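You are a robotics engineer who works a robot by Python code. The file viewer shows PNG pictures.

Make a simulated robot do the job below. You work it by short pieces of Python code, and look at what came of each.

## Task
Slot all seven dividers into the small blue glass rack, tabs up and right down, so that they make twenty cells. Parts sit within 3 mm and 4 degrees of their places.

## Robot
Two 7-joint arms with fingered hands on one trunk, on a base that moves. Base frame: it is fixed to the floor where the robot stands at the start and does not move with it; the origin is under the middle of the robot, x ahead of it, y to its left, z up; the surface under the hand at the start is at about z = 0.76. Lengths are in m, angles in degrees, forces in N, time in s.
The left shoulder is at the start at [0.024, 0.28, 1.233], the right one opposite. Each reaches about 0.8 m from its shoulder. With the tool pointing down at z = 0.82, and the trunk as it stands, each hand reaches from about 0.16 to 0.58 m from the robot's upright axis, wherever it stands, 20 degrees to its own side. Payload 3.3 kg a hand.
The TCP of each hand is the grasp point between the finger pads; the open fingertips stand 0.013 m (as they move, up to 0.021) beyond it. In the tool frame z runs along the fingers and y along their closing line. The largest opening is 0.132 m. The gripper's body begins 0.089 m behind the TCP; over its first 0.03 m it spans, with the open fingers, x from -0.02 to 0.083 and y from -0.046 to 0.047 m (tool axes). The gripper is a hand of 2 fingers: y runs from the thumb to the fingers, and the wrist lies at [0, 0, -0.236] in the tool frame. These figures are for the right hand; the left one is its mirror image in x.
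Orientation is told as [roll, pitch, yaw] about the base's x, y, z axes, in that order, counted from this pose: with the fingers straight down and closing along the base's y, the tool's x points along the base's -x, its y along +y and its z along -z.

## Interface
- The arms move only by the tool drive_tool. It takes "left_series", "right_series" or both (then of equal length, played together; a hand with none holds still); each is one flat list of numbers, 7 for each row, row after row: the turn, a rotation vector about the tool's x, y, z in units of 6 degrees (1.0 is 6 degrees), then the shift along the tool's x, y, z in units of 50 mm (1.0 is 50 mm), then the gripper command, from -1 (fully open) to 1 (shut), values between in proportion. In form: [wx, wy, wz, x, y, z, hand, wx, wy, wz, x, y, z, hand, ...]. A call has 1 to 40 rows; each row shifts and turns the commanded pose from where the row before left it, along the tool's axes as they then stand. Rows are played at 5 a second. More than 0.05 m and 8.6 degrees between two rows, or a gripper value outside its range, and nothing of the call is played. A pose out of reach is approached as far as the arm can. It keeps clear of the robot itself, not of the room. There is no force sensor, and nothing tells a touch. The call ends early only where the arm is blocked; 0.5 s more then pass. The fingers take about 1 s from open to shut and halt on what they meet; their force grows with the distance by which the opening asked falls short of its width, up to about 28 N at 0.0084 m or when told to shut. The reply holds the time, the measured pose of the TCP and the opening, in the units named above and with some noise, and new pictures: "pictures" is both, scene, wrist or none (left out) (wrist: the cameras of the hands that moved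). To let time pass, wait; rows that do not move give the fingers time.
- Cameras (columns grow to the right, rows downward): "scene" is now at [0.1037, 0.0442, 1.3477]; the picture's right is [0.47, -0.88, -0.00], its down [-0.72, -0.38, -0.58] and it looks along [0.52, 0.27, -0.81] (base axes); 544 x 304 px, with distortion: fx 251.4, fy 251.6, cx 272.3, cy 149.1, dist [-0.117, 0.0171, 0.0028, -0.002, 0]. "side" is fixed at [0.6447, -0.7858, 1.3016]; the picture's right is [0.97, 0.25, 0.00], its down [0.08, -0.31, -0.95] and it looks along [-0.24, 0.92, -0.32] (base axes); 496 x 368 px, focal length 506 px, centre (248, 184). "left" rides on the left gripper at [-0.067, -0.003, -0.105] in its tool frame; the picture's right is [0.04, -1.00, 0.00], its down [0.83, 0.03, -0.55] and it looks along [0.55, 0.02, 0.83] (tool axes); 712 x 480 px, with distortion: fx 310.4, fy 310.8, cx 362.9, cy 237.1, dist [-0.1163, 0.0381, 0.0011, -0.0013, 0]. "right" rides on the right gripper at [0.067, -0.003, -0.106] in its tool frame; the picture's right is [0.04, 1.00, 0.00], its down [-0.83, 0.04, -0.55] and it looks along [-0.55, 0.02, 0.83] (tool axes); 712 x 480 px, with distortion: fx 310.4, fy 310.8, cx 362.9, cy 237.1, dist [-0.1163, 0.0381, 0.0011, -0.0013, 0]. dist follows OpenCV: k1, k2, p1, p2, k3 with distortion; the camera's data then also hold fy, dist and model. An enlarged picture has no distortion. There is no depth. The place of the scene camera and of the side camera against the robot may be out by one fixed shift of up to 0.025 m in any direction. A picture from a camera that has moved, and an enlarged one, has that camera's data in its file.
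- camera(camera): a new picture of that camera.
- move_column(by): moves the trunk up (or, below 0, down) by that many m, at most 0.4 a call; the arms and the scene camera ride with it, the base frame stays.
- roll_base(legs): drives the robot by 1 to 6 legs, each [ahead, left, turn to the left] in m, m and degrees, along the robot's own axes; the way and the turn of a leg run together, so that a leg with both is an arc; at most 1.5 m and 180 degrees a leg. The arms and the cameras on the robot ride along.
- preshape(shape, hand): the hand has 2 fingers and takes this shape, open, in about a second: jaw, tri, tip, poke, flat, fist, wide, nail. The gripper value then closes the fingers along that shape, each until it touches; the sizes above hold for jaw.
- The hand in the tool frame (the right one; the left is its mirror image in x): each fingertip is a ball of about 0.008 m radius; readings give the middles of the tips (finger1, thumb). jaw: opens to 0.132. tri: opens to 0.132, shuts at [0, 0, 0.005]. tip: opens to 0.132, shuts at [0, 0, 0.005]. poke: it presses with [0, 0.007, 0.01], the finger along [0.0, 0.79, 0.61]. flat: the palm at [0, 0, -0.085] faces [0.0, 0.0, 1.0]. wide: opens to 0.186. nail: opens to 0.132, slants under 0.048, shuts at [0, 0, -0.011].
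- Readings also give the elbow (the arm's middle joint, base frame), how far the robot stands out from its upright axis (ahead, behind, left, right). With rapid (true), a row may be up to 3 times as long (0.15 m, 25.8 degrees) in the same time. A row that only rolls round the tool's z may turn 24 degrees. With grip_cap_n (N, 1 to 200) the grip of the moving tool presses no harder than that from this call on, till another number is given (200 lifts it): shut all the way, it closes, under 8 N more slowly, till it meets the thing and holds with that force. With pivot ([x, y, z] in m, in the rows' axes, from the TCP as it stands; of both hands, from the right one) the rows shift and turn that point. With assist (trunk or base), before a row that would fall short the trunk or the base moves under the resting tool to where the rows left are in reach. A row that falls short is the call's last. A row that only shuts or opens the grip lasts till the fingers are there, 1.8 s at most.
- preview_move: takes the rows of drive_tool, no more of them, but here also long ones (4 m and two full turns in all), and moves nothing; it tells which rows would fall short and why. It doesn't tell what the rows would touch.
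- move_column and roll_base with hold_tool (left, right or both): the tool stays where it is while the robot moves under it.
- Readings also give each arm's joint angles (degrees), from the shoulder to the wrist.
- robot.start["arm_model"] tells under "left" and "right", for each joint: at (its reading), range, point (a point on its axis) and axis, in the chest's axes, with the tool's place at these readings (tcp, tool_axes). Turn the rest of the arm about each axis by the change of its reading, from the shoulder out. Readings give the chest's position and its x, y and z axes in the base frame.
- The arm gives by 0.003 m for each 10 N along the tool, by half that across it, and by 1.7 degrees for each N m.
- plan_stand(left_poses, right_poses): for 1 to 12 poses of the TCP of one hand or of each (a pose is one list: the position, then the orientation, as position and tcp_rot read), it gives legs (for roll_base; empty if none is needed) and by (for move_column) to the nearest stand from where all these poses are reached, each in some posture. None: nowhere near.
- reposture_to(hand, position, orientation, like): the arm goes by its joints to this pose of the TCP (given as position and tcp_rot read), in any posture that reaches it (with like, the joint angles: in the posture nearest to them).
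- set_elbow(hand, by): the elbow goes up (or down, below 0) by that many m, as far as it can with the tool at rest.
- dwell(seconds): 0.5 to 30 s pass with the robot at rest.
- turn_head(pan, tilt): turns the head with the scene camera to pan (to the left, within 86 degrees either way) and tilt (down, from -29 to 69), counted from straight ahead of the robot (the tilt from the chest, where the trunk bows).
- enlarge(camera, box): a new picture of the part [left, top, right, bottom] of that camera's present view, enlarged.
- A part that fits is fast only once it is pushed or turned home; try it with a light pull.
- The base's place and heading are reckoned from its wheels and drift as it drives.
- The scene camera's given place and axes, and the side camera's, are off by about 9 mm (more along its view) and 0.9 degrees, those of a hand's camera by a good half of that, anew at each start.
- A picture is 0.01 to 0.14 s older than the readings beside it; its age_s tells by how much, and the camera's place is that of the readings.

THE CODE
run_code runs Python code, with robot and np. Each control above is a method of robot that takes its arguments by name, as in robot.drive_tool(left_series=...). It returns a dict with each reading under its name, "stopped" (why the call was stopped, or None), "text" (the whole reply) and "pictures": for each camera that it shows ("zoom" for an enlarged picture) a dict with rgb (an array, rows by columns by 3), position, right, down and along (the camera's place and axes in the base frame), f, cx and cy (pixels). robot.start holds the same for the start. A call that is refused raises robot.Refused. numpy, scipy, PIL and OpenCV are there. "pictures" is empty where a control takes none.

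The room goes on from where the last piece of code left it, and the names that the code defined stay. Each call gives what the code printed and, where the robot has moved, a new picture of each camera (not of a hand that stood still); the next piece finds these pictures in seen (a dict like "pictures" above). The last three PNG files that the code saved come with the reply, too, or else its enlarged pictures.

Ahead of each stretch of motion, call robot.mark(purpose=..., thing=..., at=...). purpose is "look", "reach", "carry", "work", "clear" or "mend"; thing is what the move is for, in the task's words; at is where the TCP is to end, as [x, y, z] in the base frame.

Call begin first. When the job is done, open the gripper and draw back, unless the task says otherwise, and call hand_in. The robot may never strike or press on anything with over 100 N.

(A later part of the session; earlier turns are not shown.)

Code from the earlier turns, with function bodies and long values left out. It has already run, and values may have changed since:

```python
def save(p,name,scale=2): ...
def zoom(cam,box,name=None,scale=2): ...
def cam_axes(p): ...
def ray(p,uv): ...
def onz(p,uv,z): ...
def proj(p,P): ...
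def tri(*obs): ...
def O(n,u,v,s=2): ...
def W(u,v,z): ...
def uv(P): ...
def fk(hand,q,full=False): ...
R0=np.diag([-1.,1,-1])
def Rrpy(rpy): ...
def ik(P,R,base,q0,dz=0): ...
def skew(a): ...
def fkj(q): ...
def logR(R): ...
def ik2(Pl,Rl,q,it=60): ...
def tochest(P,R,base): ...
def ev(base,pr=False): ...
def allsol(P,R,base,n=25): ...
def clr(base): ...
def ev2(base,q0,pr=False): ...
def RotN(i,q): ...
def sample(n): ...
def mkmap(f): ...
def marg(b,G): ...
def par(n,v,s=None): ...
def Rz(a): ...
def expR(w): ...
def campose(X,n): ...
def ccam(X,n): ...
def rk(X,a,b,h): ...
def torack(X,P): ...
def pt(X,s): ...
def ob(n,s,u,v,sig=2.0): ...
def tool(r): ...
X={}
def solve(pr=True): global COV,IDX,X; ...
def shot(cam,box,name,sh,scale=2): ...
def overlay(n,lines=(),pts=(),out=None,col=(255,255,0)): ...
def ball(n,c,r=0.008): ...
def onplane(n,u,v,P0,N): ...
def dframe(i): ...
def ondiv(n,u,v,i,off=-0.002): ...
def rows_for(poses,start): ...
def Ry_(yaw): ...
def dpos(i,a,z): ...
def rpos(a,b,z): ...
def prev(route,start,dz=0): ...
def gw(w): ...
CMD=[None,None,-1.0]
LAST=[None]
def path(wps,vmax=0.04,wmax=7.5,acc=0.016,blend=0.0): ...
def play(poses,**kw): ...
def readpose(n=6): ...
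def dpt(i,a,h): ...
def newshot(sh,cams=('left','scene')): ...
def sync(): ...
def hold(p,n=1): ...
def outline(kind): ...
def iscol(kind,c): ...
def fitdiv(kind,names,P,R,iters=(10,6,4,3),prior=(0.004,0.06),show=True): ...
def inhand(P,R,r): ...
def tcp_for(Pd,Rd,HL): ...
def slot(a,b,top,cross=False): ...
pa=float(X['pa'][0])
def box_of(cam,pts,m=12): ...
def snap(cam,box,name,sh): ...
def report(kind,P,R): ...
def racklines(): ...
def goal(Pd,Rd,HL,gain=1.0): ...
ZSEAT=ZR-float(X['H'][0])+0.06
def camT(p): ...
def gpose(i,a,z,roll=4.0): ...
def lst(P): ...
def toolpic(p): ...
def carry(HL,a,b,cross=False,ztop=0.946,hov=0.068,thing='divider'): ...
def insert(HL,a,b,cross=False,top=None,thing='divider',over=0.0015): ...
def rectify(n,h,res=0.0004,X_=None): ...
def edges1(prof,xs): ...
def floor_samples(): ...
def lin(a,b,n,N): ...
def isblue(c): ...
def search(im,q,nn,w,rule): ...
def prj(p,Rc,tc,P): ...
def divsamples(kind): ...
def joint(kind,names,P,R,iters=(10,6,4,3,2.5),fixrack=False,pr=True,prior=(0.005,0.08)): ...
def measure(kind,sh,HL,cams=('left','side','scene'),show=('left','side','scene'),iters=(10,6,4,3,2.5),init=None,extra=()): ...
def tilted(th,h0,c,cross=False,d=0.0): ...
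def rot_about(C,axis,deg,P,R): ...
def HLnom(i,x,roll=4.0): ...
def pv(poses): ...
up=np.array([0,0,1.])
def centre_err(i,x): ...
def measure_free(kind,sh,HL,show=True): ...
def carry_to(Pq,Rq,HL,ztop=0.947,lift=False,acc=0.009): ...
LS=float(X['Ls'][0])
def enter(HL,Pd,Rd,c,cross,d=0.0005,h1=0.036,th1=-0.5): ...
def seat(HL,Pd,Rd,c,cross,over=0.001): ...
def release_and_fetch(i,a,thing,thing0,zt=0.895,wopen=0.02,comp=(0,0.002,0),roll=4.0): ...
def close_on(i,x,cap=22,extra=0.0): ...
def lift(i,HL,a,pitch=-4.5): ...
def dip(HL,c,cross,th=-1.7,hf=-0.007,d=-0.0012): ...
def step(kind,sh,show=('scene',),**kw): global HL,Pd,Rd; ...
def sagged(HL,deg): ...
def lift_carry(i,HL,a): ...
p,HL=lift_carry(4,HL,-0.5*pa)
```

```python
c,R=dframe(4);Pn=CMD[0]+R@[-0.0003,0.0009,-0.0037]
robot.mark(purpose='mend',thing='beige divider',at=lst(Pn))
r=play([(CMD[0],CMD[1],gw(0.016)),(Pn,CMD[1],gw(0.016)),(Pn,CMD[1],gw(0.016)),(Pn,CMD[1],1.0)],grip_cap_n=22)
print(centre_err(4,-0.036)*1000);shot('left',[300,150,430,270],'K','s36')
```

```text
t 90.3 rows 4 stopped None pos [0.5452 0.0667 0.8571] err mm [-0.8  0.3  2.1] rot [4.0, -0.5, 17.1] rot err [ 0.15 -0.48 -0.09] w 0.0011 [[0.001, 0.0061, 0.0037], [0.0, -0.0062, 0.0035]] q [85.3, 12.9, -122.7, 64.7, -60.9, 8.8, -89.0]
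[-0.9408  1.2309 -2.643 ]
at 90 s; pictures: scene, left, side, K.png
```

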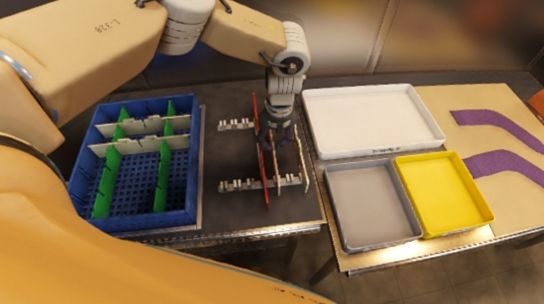

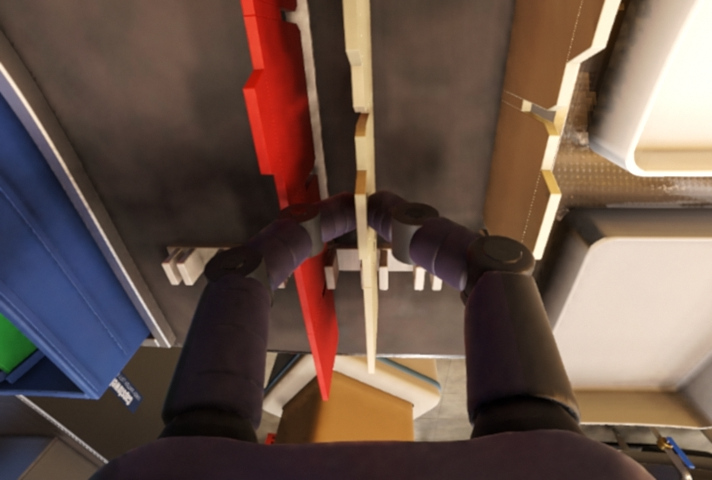

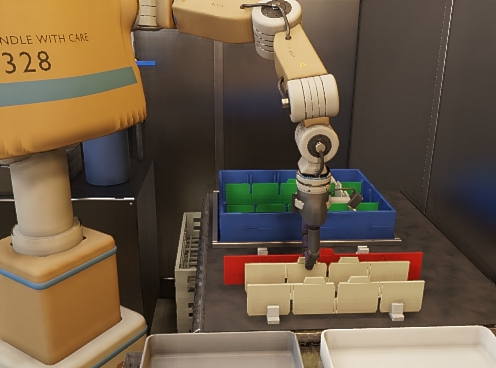

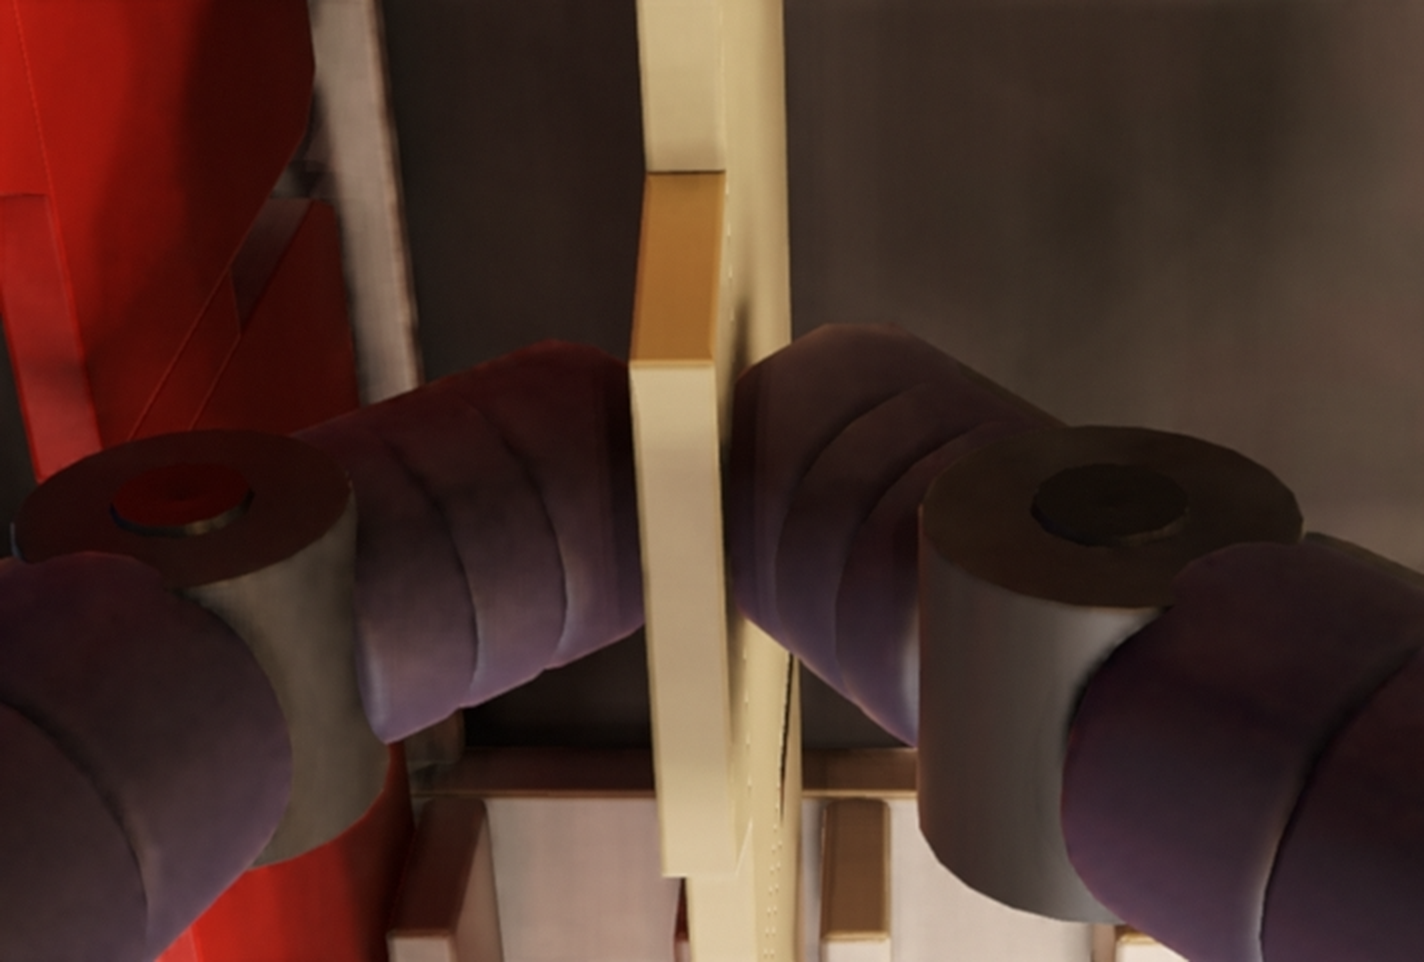

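```python
Pt,Rt=tool(r);c,R=dframe(4);HL=((c-Pt)@Rt,Rt.T@R)
HL=lift(4,HL,-0.5*pa)
HL,Pd,Rd=measure_free('beige','s37',HL)
```

```text
t 92.3 rows 8 stopped None pos [0.5459 0.0664 0.9506] err mm [-0.1  0.   1.6] rot [3.8, -4.4, 17.0] rot err [-0.22  0.04 -0.21] w 0.0013 [[0.001, 0.0061, 0.0037], [0.0, -0.0062, 0.0035]] q [99.4, 17.7, -119.1, 83.1, -69.3, 7.8, -79.3]
   s37left 129 med -0.03 mad 0.19;   s37side 333 med 0.04 mad 0.19;   s37scene 116 med 0.52 mad 0.62;
in hand: pos mm [-35.3   0.    7.1] roll,pitch,yaw dev [-4.17  5.21 -0.33]
at 92 s; pictures: scene, left, side, s37side_ov.png
```

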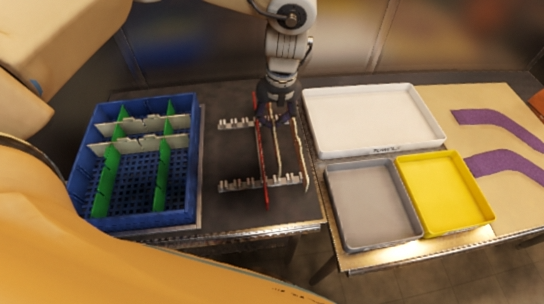

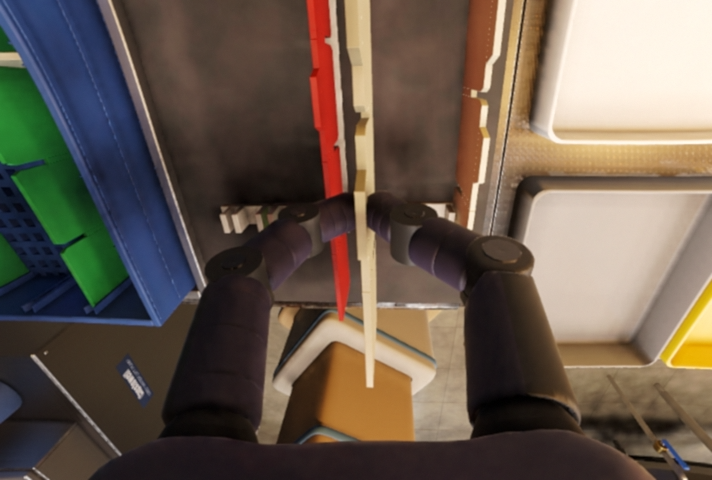

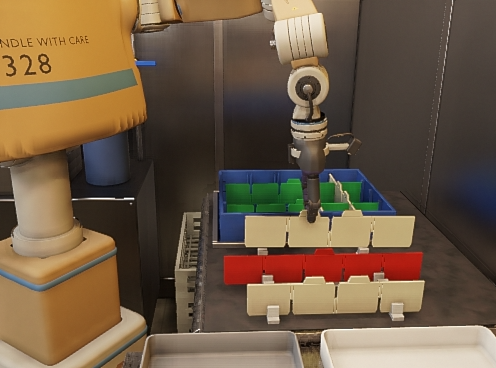

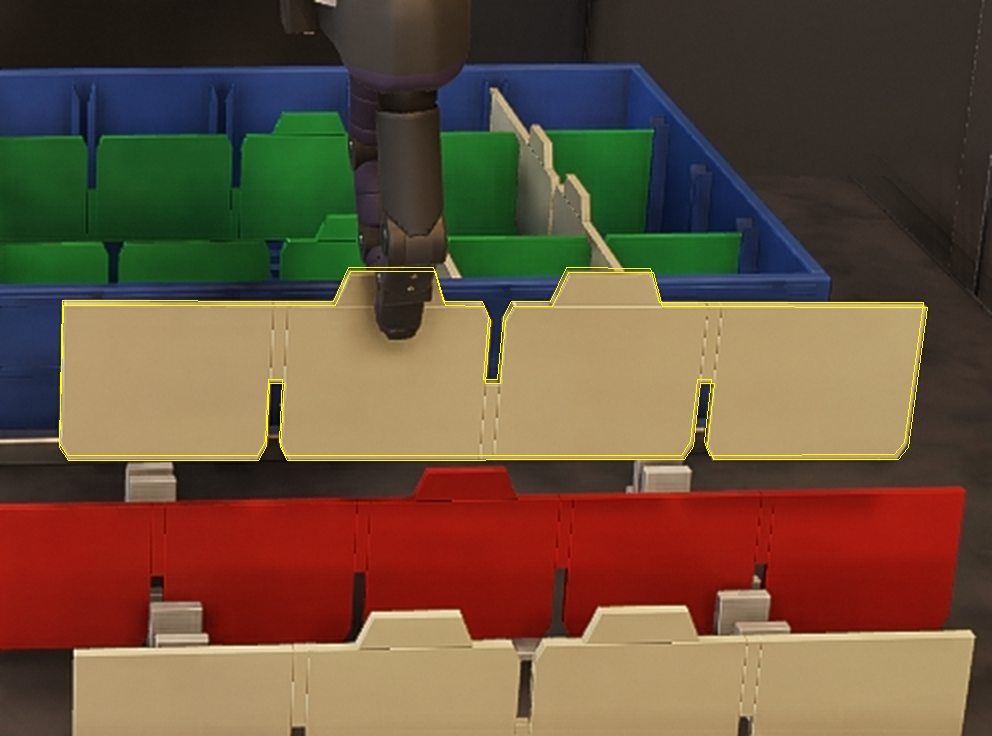

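```python
p=carry_to(*tilted(0,0.070,-0.5*pa,True,d=-0.0005),HL)
print(len(p),robot.preview_move(left_series=rows_for(p,CMD[:2]))['text'][:60])
r=play(hold(p),grip_cap_n=200);step('beige','s38',show=('side','scene'),iters=(16,10,6,4,3,2.5))
```

```text
16 every row is in reach
left fingertips at the last pose, as n
t 96.6 rows 17 stopped None pos [0.4428 0.4002 0.9372] err mm [-0.1  0.8 -0.2] rot [3.9, -5.4, 107.3] rot err [ 0.25 -0.2  -0.25] w 0.0006 [[0.001, 0.0061, 0.0037], [0.0002, -0.0053, 0.0033]] q [107.0, 81.8, -124.7, 107.8, -78.3, -2.5, -29.0]
s38left floor 368 -0.01/0.15; s38left div 93 -0.21/0.31; s38side floor 4 -0.50/0.75; s38side nearout 40 0.18/0.20; s38side leftout 26 0.06/0.15; s38side div 196 -0.03/0.11; s38side2 farout 40 0.26/0.26; s38side2 leftout 20 0.05/0.18; s38side2 farv 15 0.15/0.15; s38side2 div 52 -0.06/0.12; s38scene floor 301 0.01/0.08; s38scene div 218 -0.07/0.17
rack [ 0.4686  0.4453  0.8636 17.3935] shift from start (a,b mm, deg) [ 1.87 -0.08] 0.274 [('n_left_s38', array([ 0.7, -0.3,  0.9, -0.3,  0.8, -0.3])), ('n_scene_s38', array([ 0. ,  0. ,  0.2,  0.1,  0.5, -0. ]))]
in hand: pos mm [-36.3   0.3   7.7] roll,pitch,yaw dev [-3.99  7.58 -0.21]
   near top [ -39.  -153.    75.3]   near bot [ -38.9 -155.3   15.3]   far top [-38.7 156.1  63.5]   far bot [-38.6 153.8   3.5]
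tilt -2.177415338012256
at 97 s; pictures: scene, left, side, s38side_ov.png, s38scene_ov.png
```

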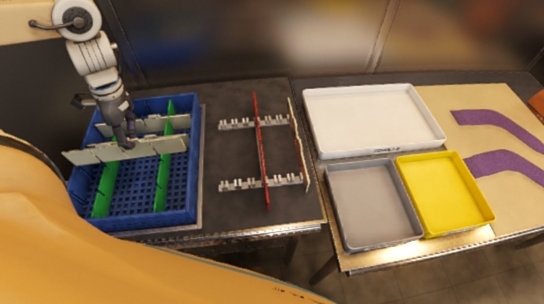

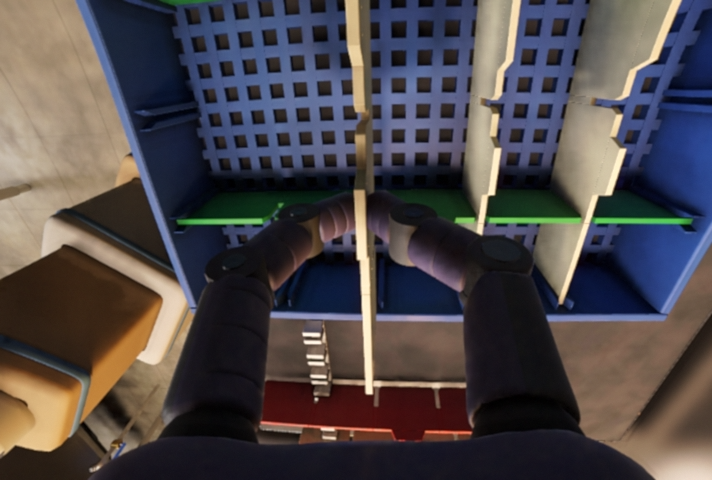

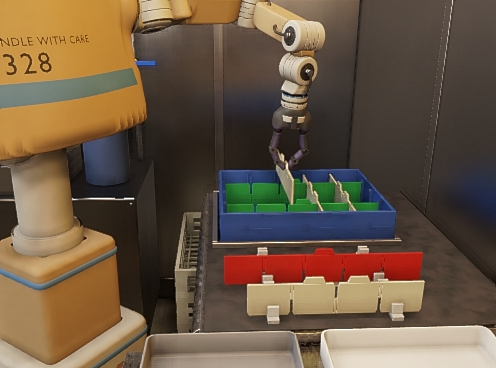

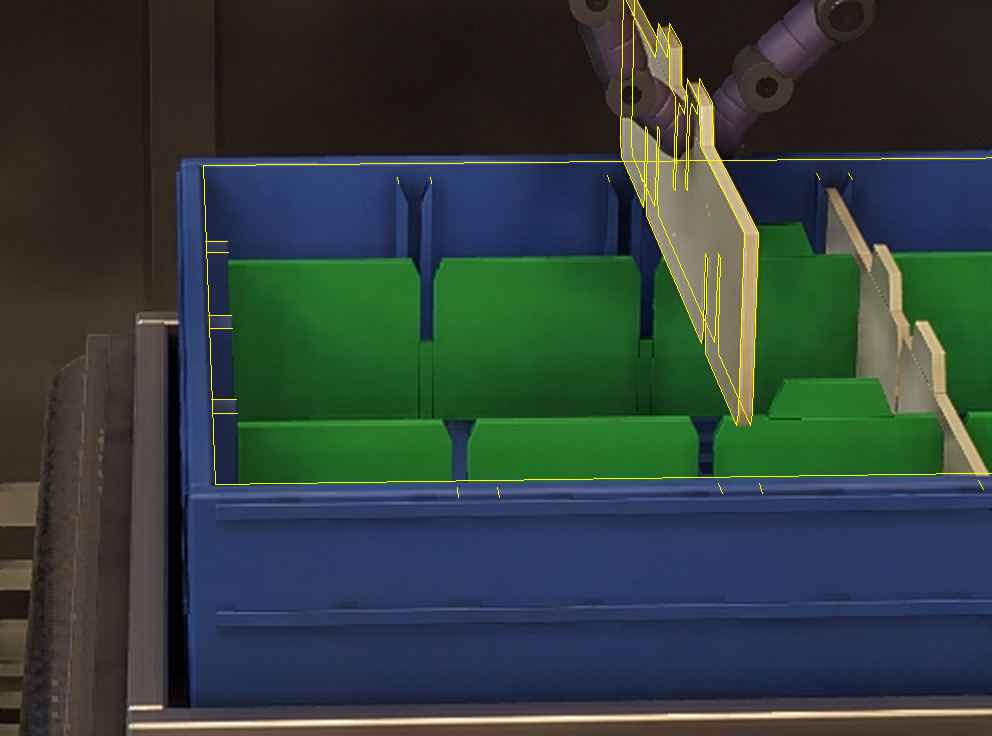

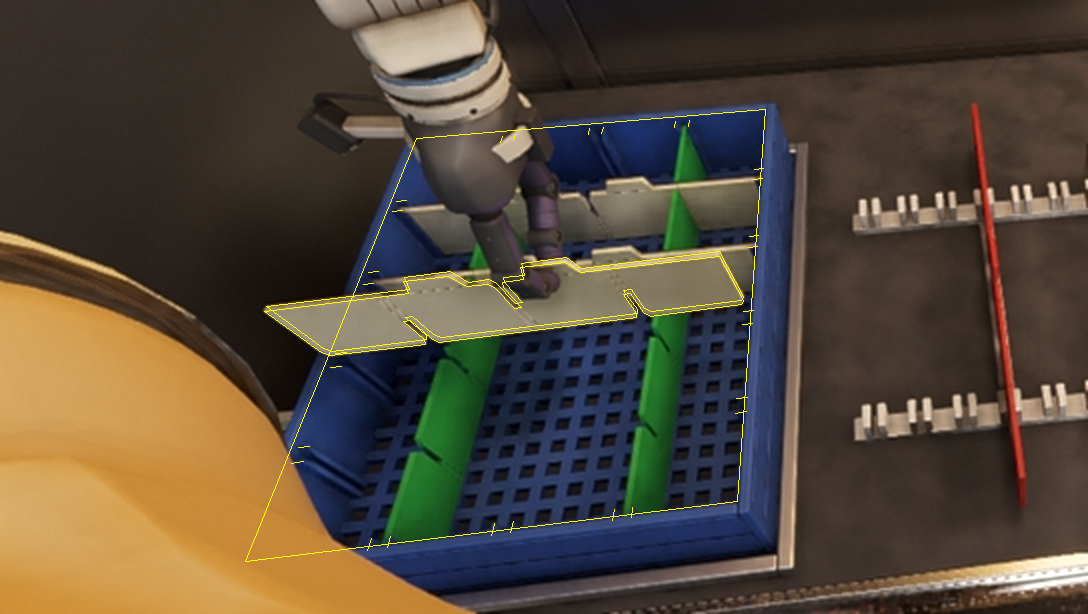

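```python
robot.mark(purpose='work',thing='beige divider',at=lst(tcp_for(*slot(-0.5*pa,0,ZSEAT,True),HL)[0]))
r=play(hold(dip(HL,-0.5*pa,True,th=-1.5,hf=-0.006,d=-0.0006)));step('beige','s39')
```

```text
t 97.7 rows 5 stopped None pos [0.4416 0.398  0.9276] err mm [-1.4 -0.8  2.1] rot [3.8, -5.8, 107.3] rot err [ 0.05 -0.47 -0.3 ] w 0.0006 [[0.001, 0.0061, 0.0037], [0.0002, -0.0053, 0.0033]] q [104.7, 80.5, -125.4, 107.3, -75.8, -3.4, -28.2]
s39left floor 360 -0.05/0.12; s39left div 97 -0.17/0.28; s39side floor 4 -0.39/0.75; s39side nearout 40 0.26/0.33; s39side leftout 25 0.06/0.16; s39side div 208 -0.01/0.12; s39side2 farout 40 0.18/0.18; s39side2 leftout 19 0.08/0.16; s39side2 farv 15 0.10/0.10; s39side2 div 44 -0.02/0.10; s39scene floor 276 0.02/0.09; s39scene div 201 -0.09/0.17
rack [ 0.4687  0.4454  0.8636 17.3675] shift from start (a,b mm, deg) [ 1.94 -0.04] 0.248 [('n_left_s39', array([-0.1,  0.3, -0.4, -0.3,  0.1, -0.1])), ('n_scene_s39', array([-0. , -0. ,  0.2,  0.2,  0.6,  0.3]))]
in hand: pos mm [-36.4  -0.5   8.7] roll,pitch,yaw dev [-3.81  7.38 -0.22]
   near top [ -40.1 -154.6   63.3]   near bot [ -40.1 -156.3    3.3]   far top [-39.9 154.6  54.7]   far bot [-39.9 152.9  -5.2]
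tilt -1.586121300939839
at 98 s; pictures: scene, left, side, s39scene_ov.png
```

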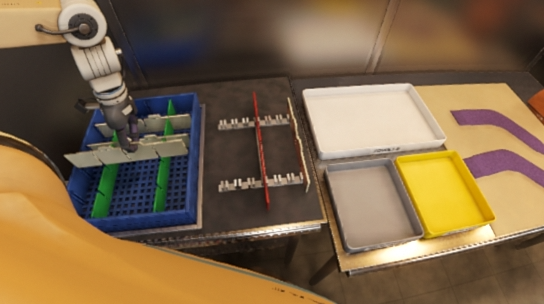

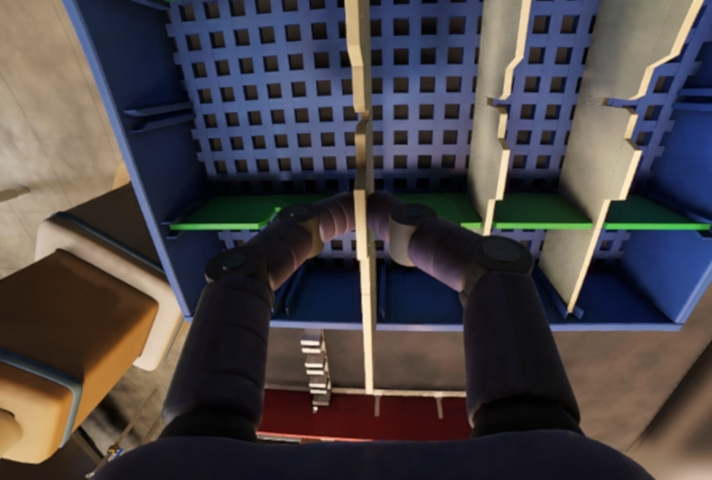

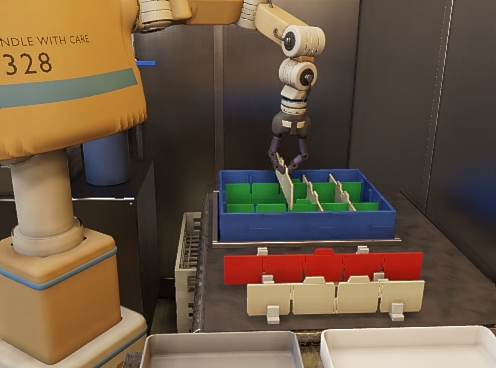

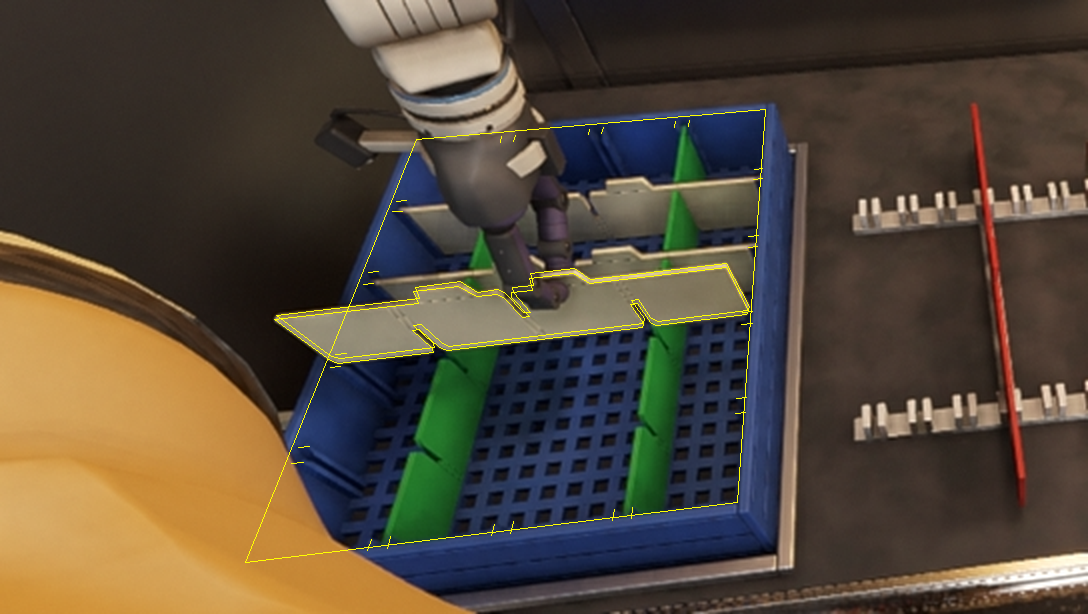

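```python
r=play(hold(enter(HL,Pd,Rd,-0.5*pa,True,d=0.0006)));step('beige','s40')
```

```text
t 99.2 rows 7 stopped None pos [0.4447 0.3995 0.9022] err mm [0.7 0.  0.5] rot [4.0, -7.1, 107.8] rot err [ 0.2  -0.23  0.17] w 0.0011 [[0.001, 0.0061, 0.0037], [0.0002, -0.0053, 0.0033]] q [99.6, 77.3, -126.9, 104.1, -70.4, -4.5, -27.8]
s40left floor 351 -0.06/0.14; s40left div 95 -0.13/0.25; s40side nearout 40 0.23/0.27; s40side leftout 22 -0.01/0.24; s40side div 156 -0.02/0.12; s40side2 farout 40 0.28/0.28; s40side2 leftout 16 -0.05/0.20; s40side2 farv 15 0.20/0.20; s40side2 div 33 -0.02/0.08; s40scene floor 254 0.03/0.11; s40scene div 228 -0.06/0.18
rack [ 0.4686  0.4455  0.8636 17.4276] shift from start (a,b mm, deg) [1.87 0.08] 0.308 [('n_left_s40', array([ 0. ,  0.4, -0.1, -0.7,  0.1,  0.1])), ('n_scene_s40', array([-0. ,  0. ,  0.2,  0.1,  0.4, -0.2]))]
in hand: pos mm [-37.1   1.6   8.3] roll,pitch,yaw dev [-4.1   7.85 -0.45]
   near top [ -38.4 -153.5   37.1]   near bot [ -38.3 -154.3  -22.9]   far top [-39.4 155.8  33. ]   far bot [-39.3 155.  -27. ]
tilt -0.762567011989525
at 99 s; pictures: scene, left, side, s40scene_ov.png
```

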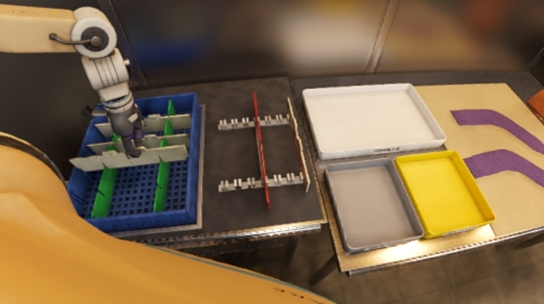

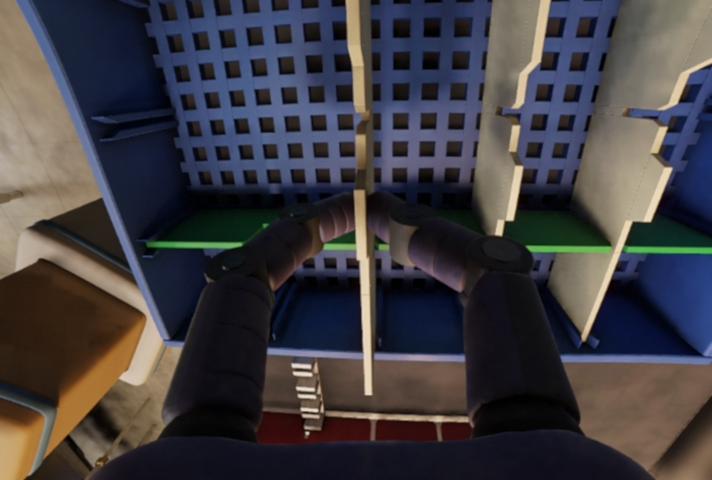

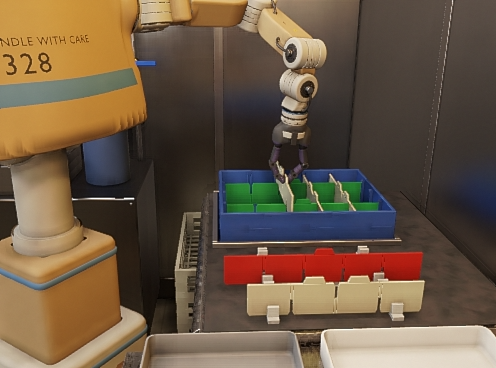

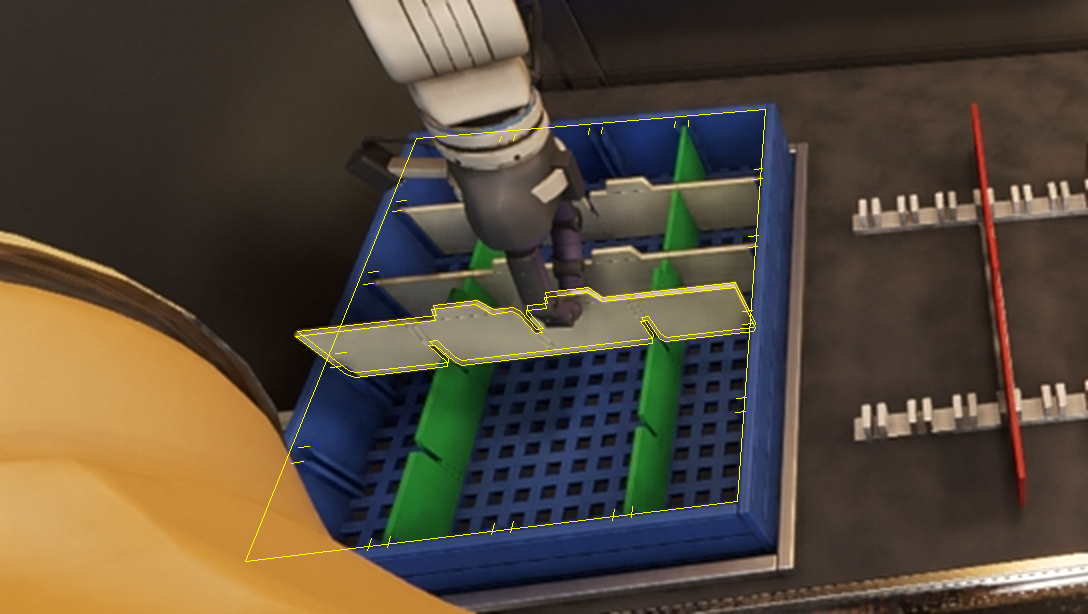

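```python
r=play(hold(seat(HL,Pd,Rd,-0.5*pa,True,over=0.002)),grip_cap_n=14);step('beige','s41',show=('side','scene'))
```

```text
t 101.0 rows 8 stopped None pos [0.4431 0.3983 0.8556] err mm [-1.1  0.   2.6] rot [4.1, -7.6, 107.2] rot err [ 0.09 -0.26 -0.23] w 0.0008 [[0.001, 0.0061, 0.0037], [0.0004, -0.0069, 0.0048]] q [87.7, 72.6, -125.1, 98.2, -61.2, -6.2, -29.2]
s41left floor 285 -0.11/0.17; s41left div 183 -0.20/0.53; s41side nearout 40 0.19/0.21; s41side leftout 26 -0.01/0.22; s41side div 69 0.08/0.15; s41side2 farout 40 0.26/0.26; s41side2 leftout 18 -0.02/0.25; s41side2 farv 15 0.29/0.29; s41side2 div 7 -0.06/0.06; s41scene floor 209 0.01/0.08; s41scene div 109 0.03/0.27
rack [ 0.4685  0.4455  0.8636 17.3829] shift from start (a,b mm, deg) [1.87 0.11] 0.263 [('n_left_s41', array([ 0.5,  0.1,  0.3, -0.4,  0.9,  0.2])), ('n_scene_s41', array([ 0. , -0.1,  0. ,  0.2,  0.3, -0.1]))]
in hand: pos mm [-36.3   0.4   7. ] roll,pitch,yaw dev [-0.34  7.54 -0.29]
   near top [ -39.  -155.2  -10.2]   near bot [ -42.9 -155.1  -70.1]   far top [-39.2 154.1  -9.9]   far bot [-43.2 154.2 -69.8]
tilt 0.056277144482143174
at 101 s; pictures: scene, left, side, s41side_ov.png, s41scene_ov.png
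```

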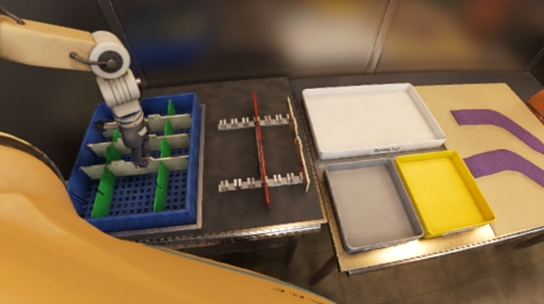

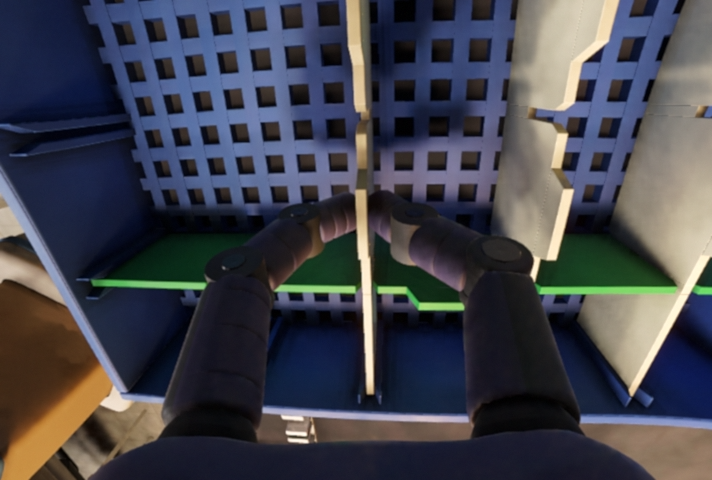

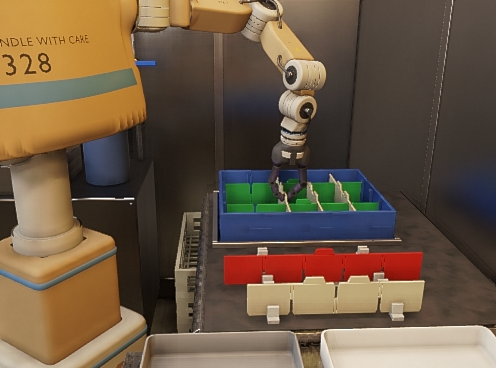

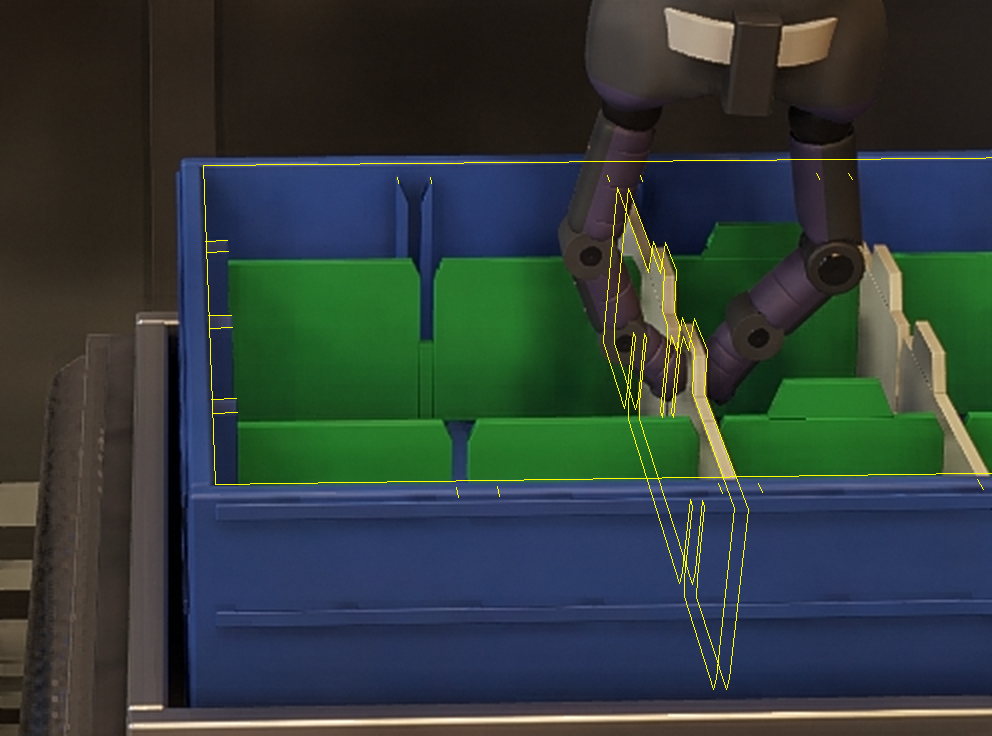

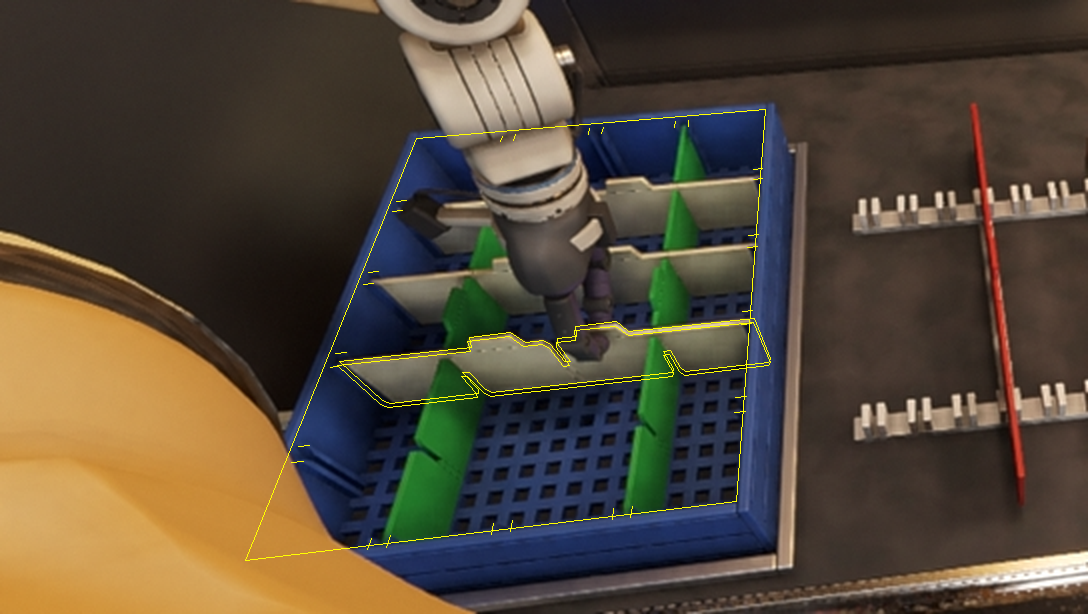

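```python
ZG=float(X['zt'][0])+0.005
H1=(np.array([-0.036,0.0005,0.0085]),R0@expR(np.radians([-4.4,7.5,0])))
Pg,Rg=gpose(6,-0.036,ZG)
pv([(CMD[0]+up*.06,CMD[1]),(Pg+up*.045,Rg),(Pg-up*.003,Rg),(Pg+up*.095,Rg),tcp_for(*slot(-1.5*pa,0,0.948,True),H1),tcp_for(*tilted(-1.5,0.06,-1.5*pa,True),H1),tcp_for(*slot(-1.5*pa,0,ZSEAT-0.004,True),H1),tcp_for(*slot(-1.5*pa,0,0.9,True),H1),(gpose(3,0,ZG)[0]+up*.04,Rg)])
p=release_and_fetch(6,-0.036,'beige divider','beige divider',comp=(0.0005,0.0005,-0.001))
print(robot.preview_move(left_series=rows_for(p,CMD[:2]))['text'][:60])
r=play(hold(p));print(centre_err(6,-0.036)*1000)
shot('left',[250,100,500,400],'K','s42')
```

```text
every row is in reach
t 102.1 rows 1 stopped None pos [0.4442 0.3984 0.8536] err mm [-0.   0.1  0.6] rot [4.1, -7.6, 107.2] rot err [ 0.09 -0.26 -0.23] w 0.0215 [[0.0, 0.0185, 0.0049], [0.0004, -0.018, 0.0041]] q [87.4, 72.4, -125.2, 98.0, -60.7, -6.2, -29.2]
every row is in reach
left fingertips at the last pose, as n
t 106.2 rows 19 stopped None pos [ 0.5683 -0.0037  0.8569] err mm [ 0.2 -1.5  0.7] rot [4.2, -0.1, 17.1] rot err [ 0.22 -0.04 -0.11] w 0.0214 [[0.0, 0.0185, 0.0049], [0.0004, -0.018, 0.0041]] q [80.6, -9.9, -137.6, 28.2, -59.7, 32.6, -93.9]
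[ 0.2498 -0.995  -0.3422]
at 106 s; pictures: scene, left, side, K.png
```

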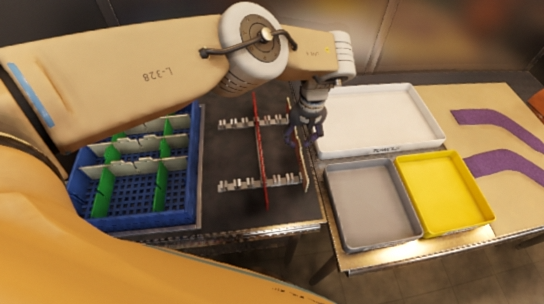

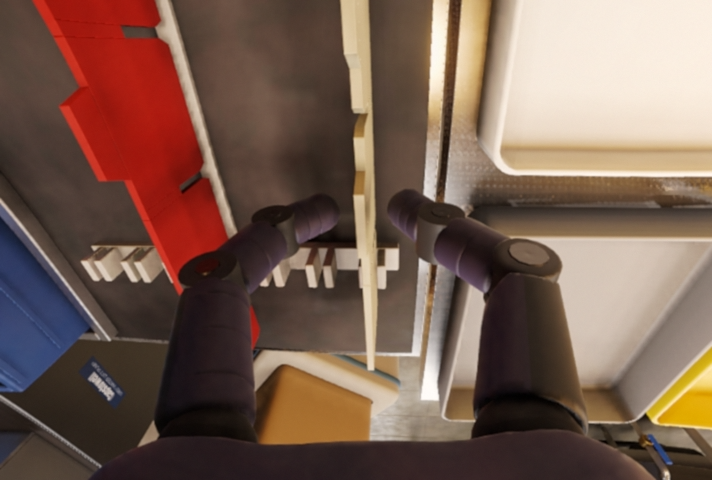

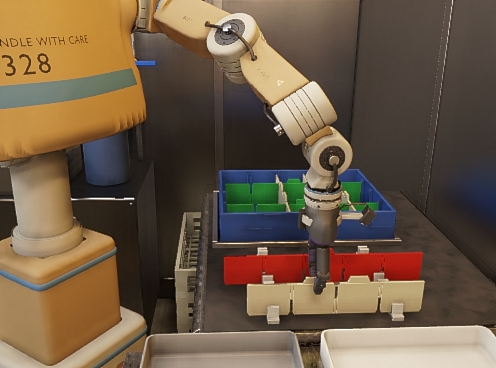

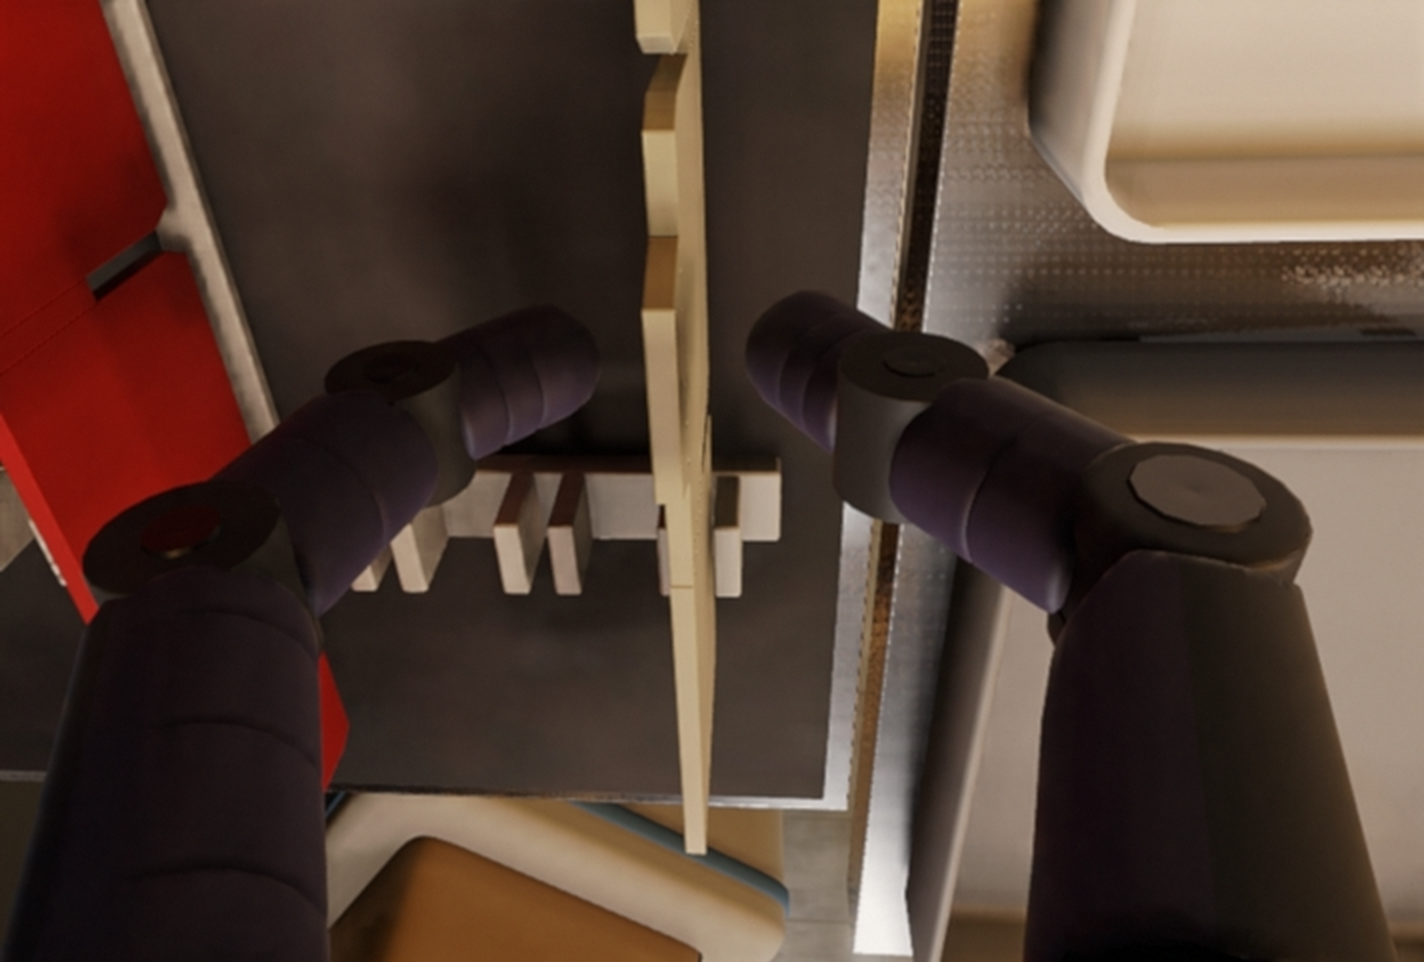

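```python
HL=close_on(6,-0.036,cap=22,extra=0.0002)
if LAST[0]['left_gripper_width']<0.004:
    HL=lift(6,HL,-1.5*pa)
    HL,Pd,Rd=measure_free('beige','s43',HL)
    p=carry_to(*tilted(0.5,0.071,-1.5*pa,True,d=-0.0005),HL)
    print(len(p),robot.preview_move(left_series=rows_for(p,CMD[:2]))['text'][:160])
```

```text
t 107.7 rows 2 stopped None pos [ 0.568  -0.0017  0.8578] err mm [ 0.3 -0.2  1.6] rot [4.1, -0.2, 17.1] rot err [ 0.15 -0.16 -0.11] w 0.0091 [[0.0002, 0.0056, 0.0014], [-0.0004, -0.0088, 0.0022]] q [80.6, -9.5, -137.1, 28.7, -59.7, 32.0, -94.0]
grip err [0.5622 0.9969 0.5573]
at 108 s; pictures: scene, left, side
```

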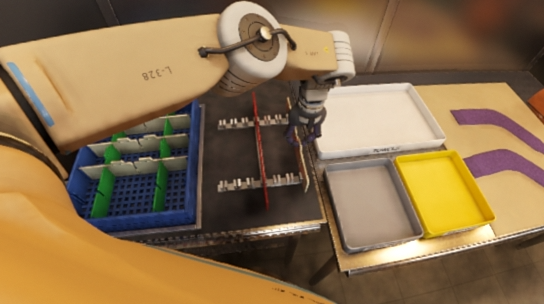

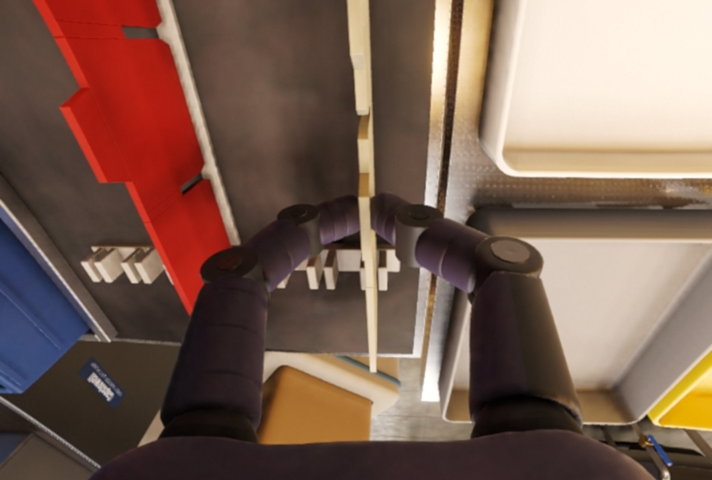

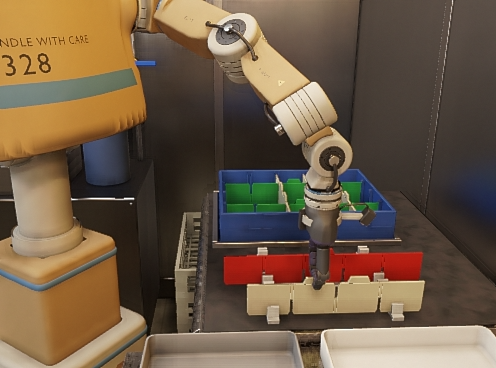

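```python
shot('left',[300,150,430,270],'K','s43');shot('side',[290,255,350,305],'L','s43');shot('scene',[280,110,335,165],'M','s43')
```

```text
at 108 s; pictures: K.png, L.png, M.png
```

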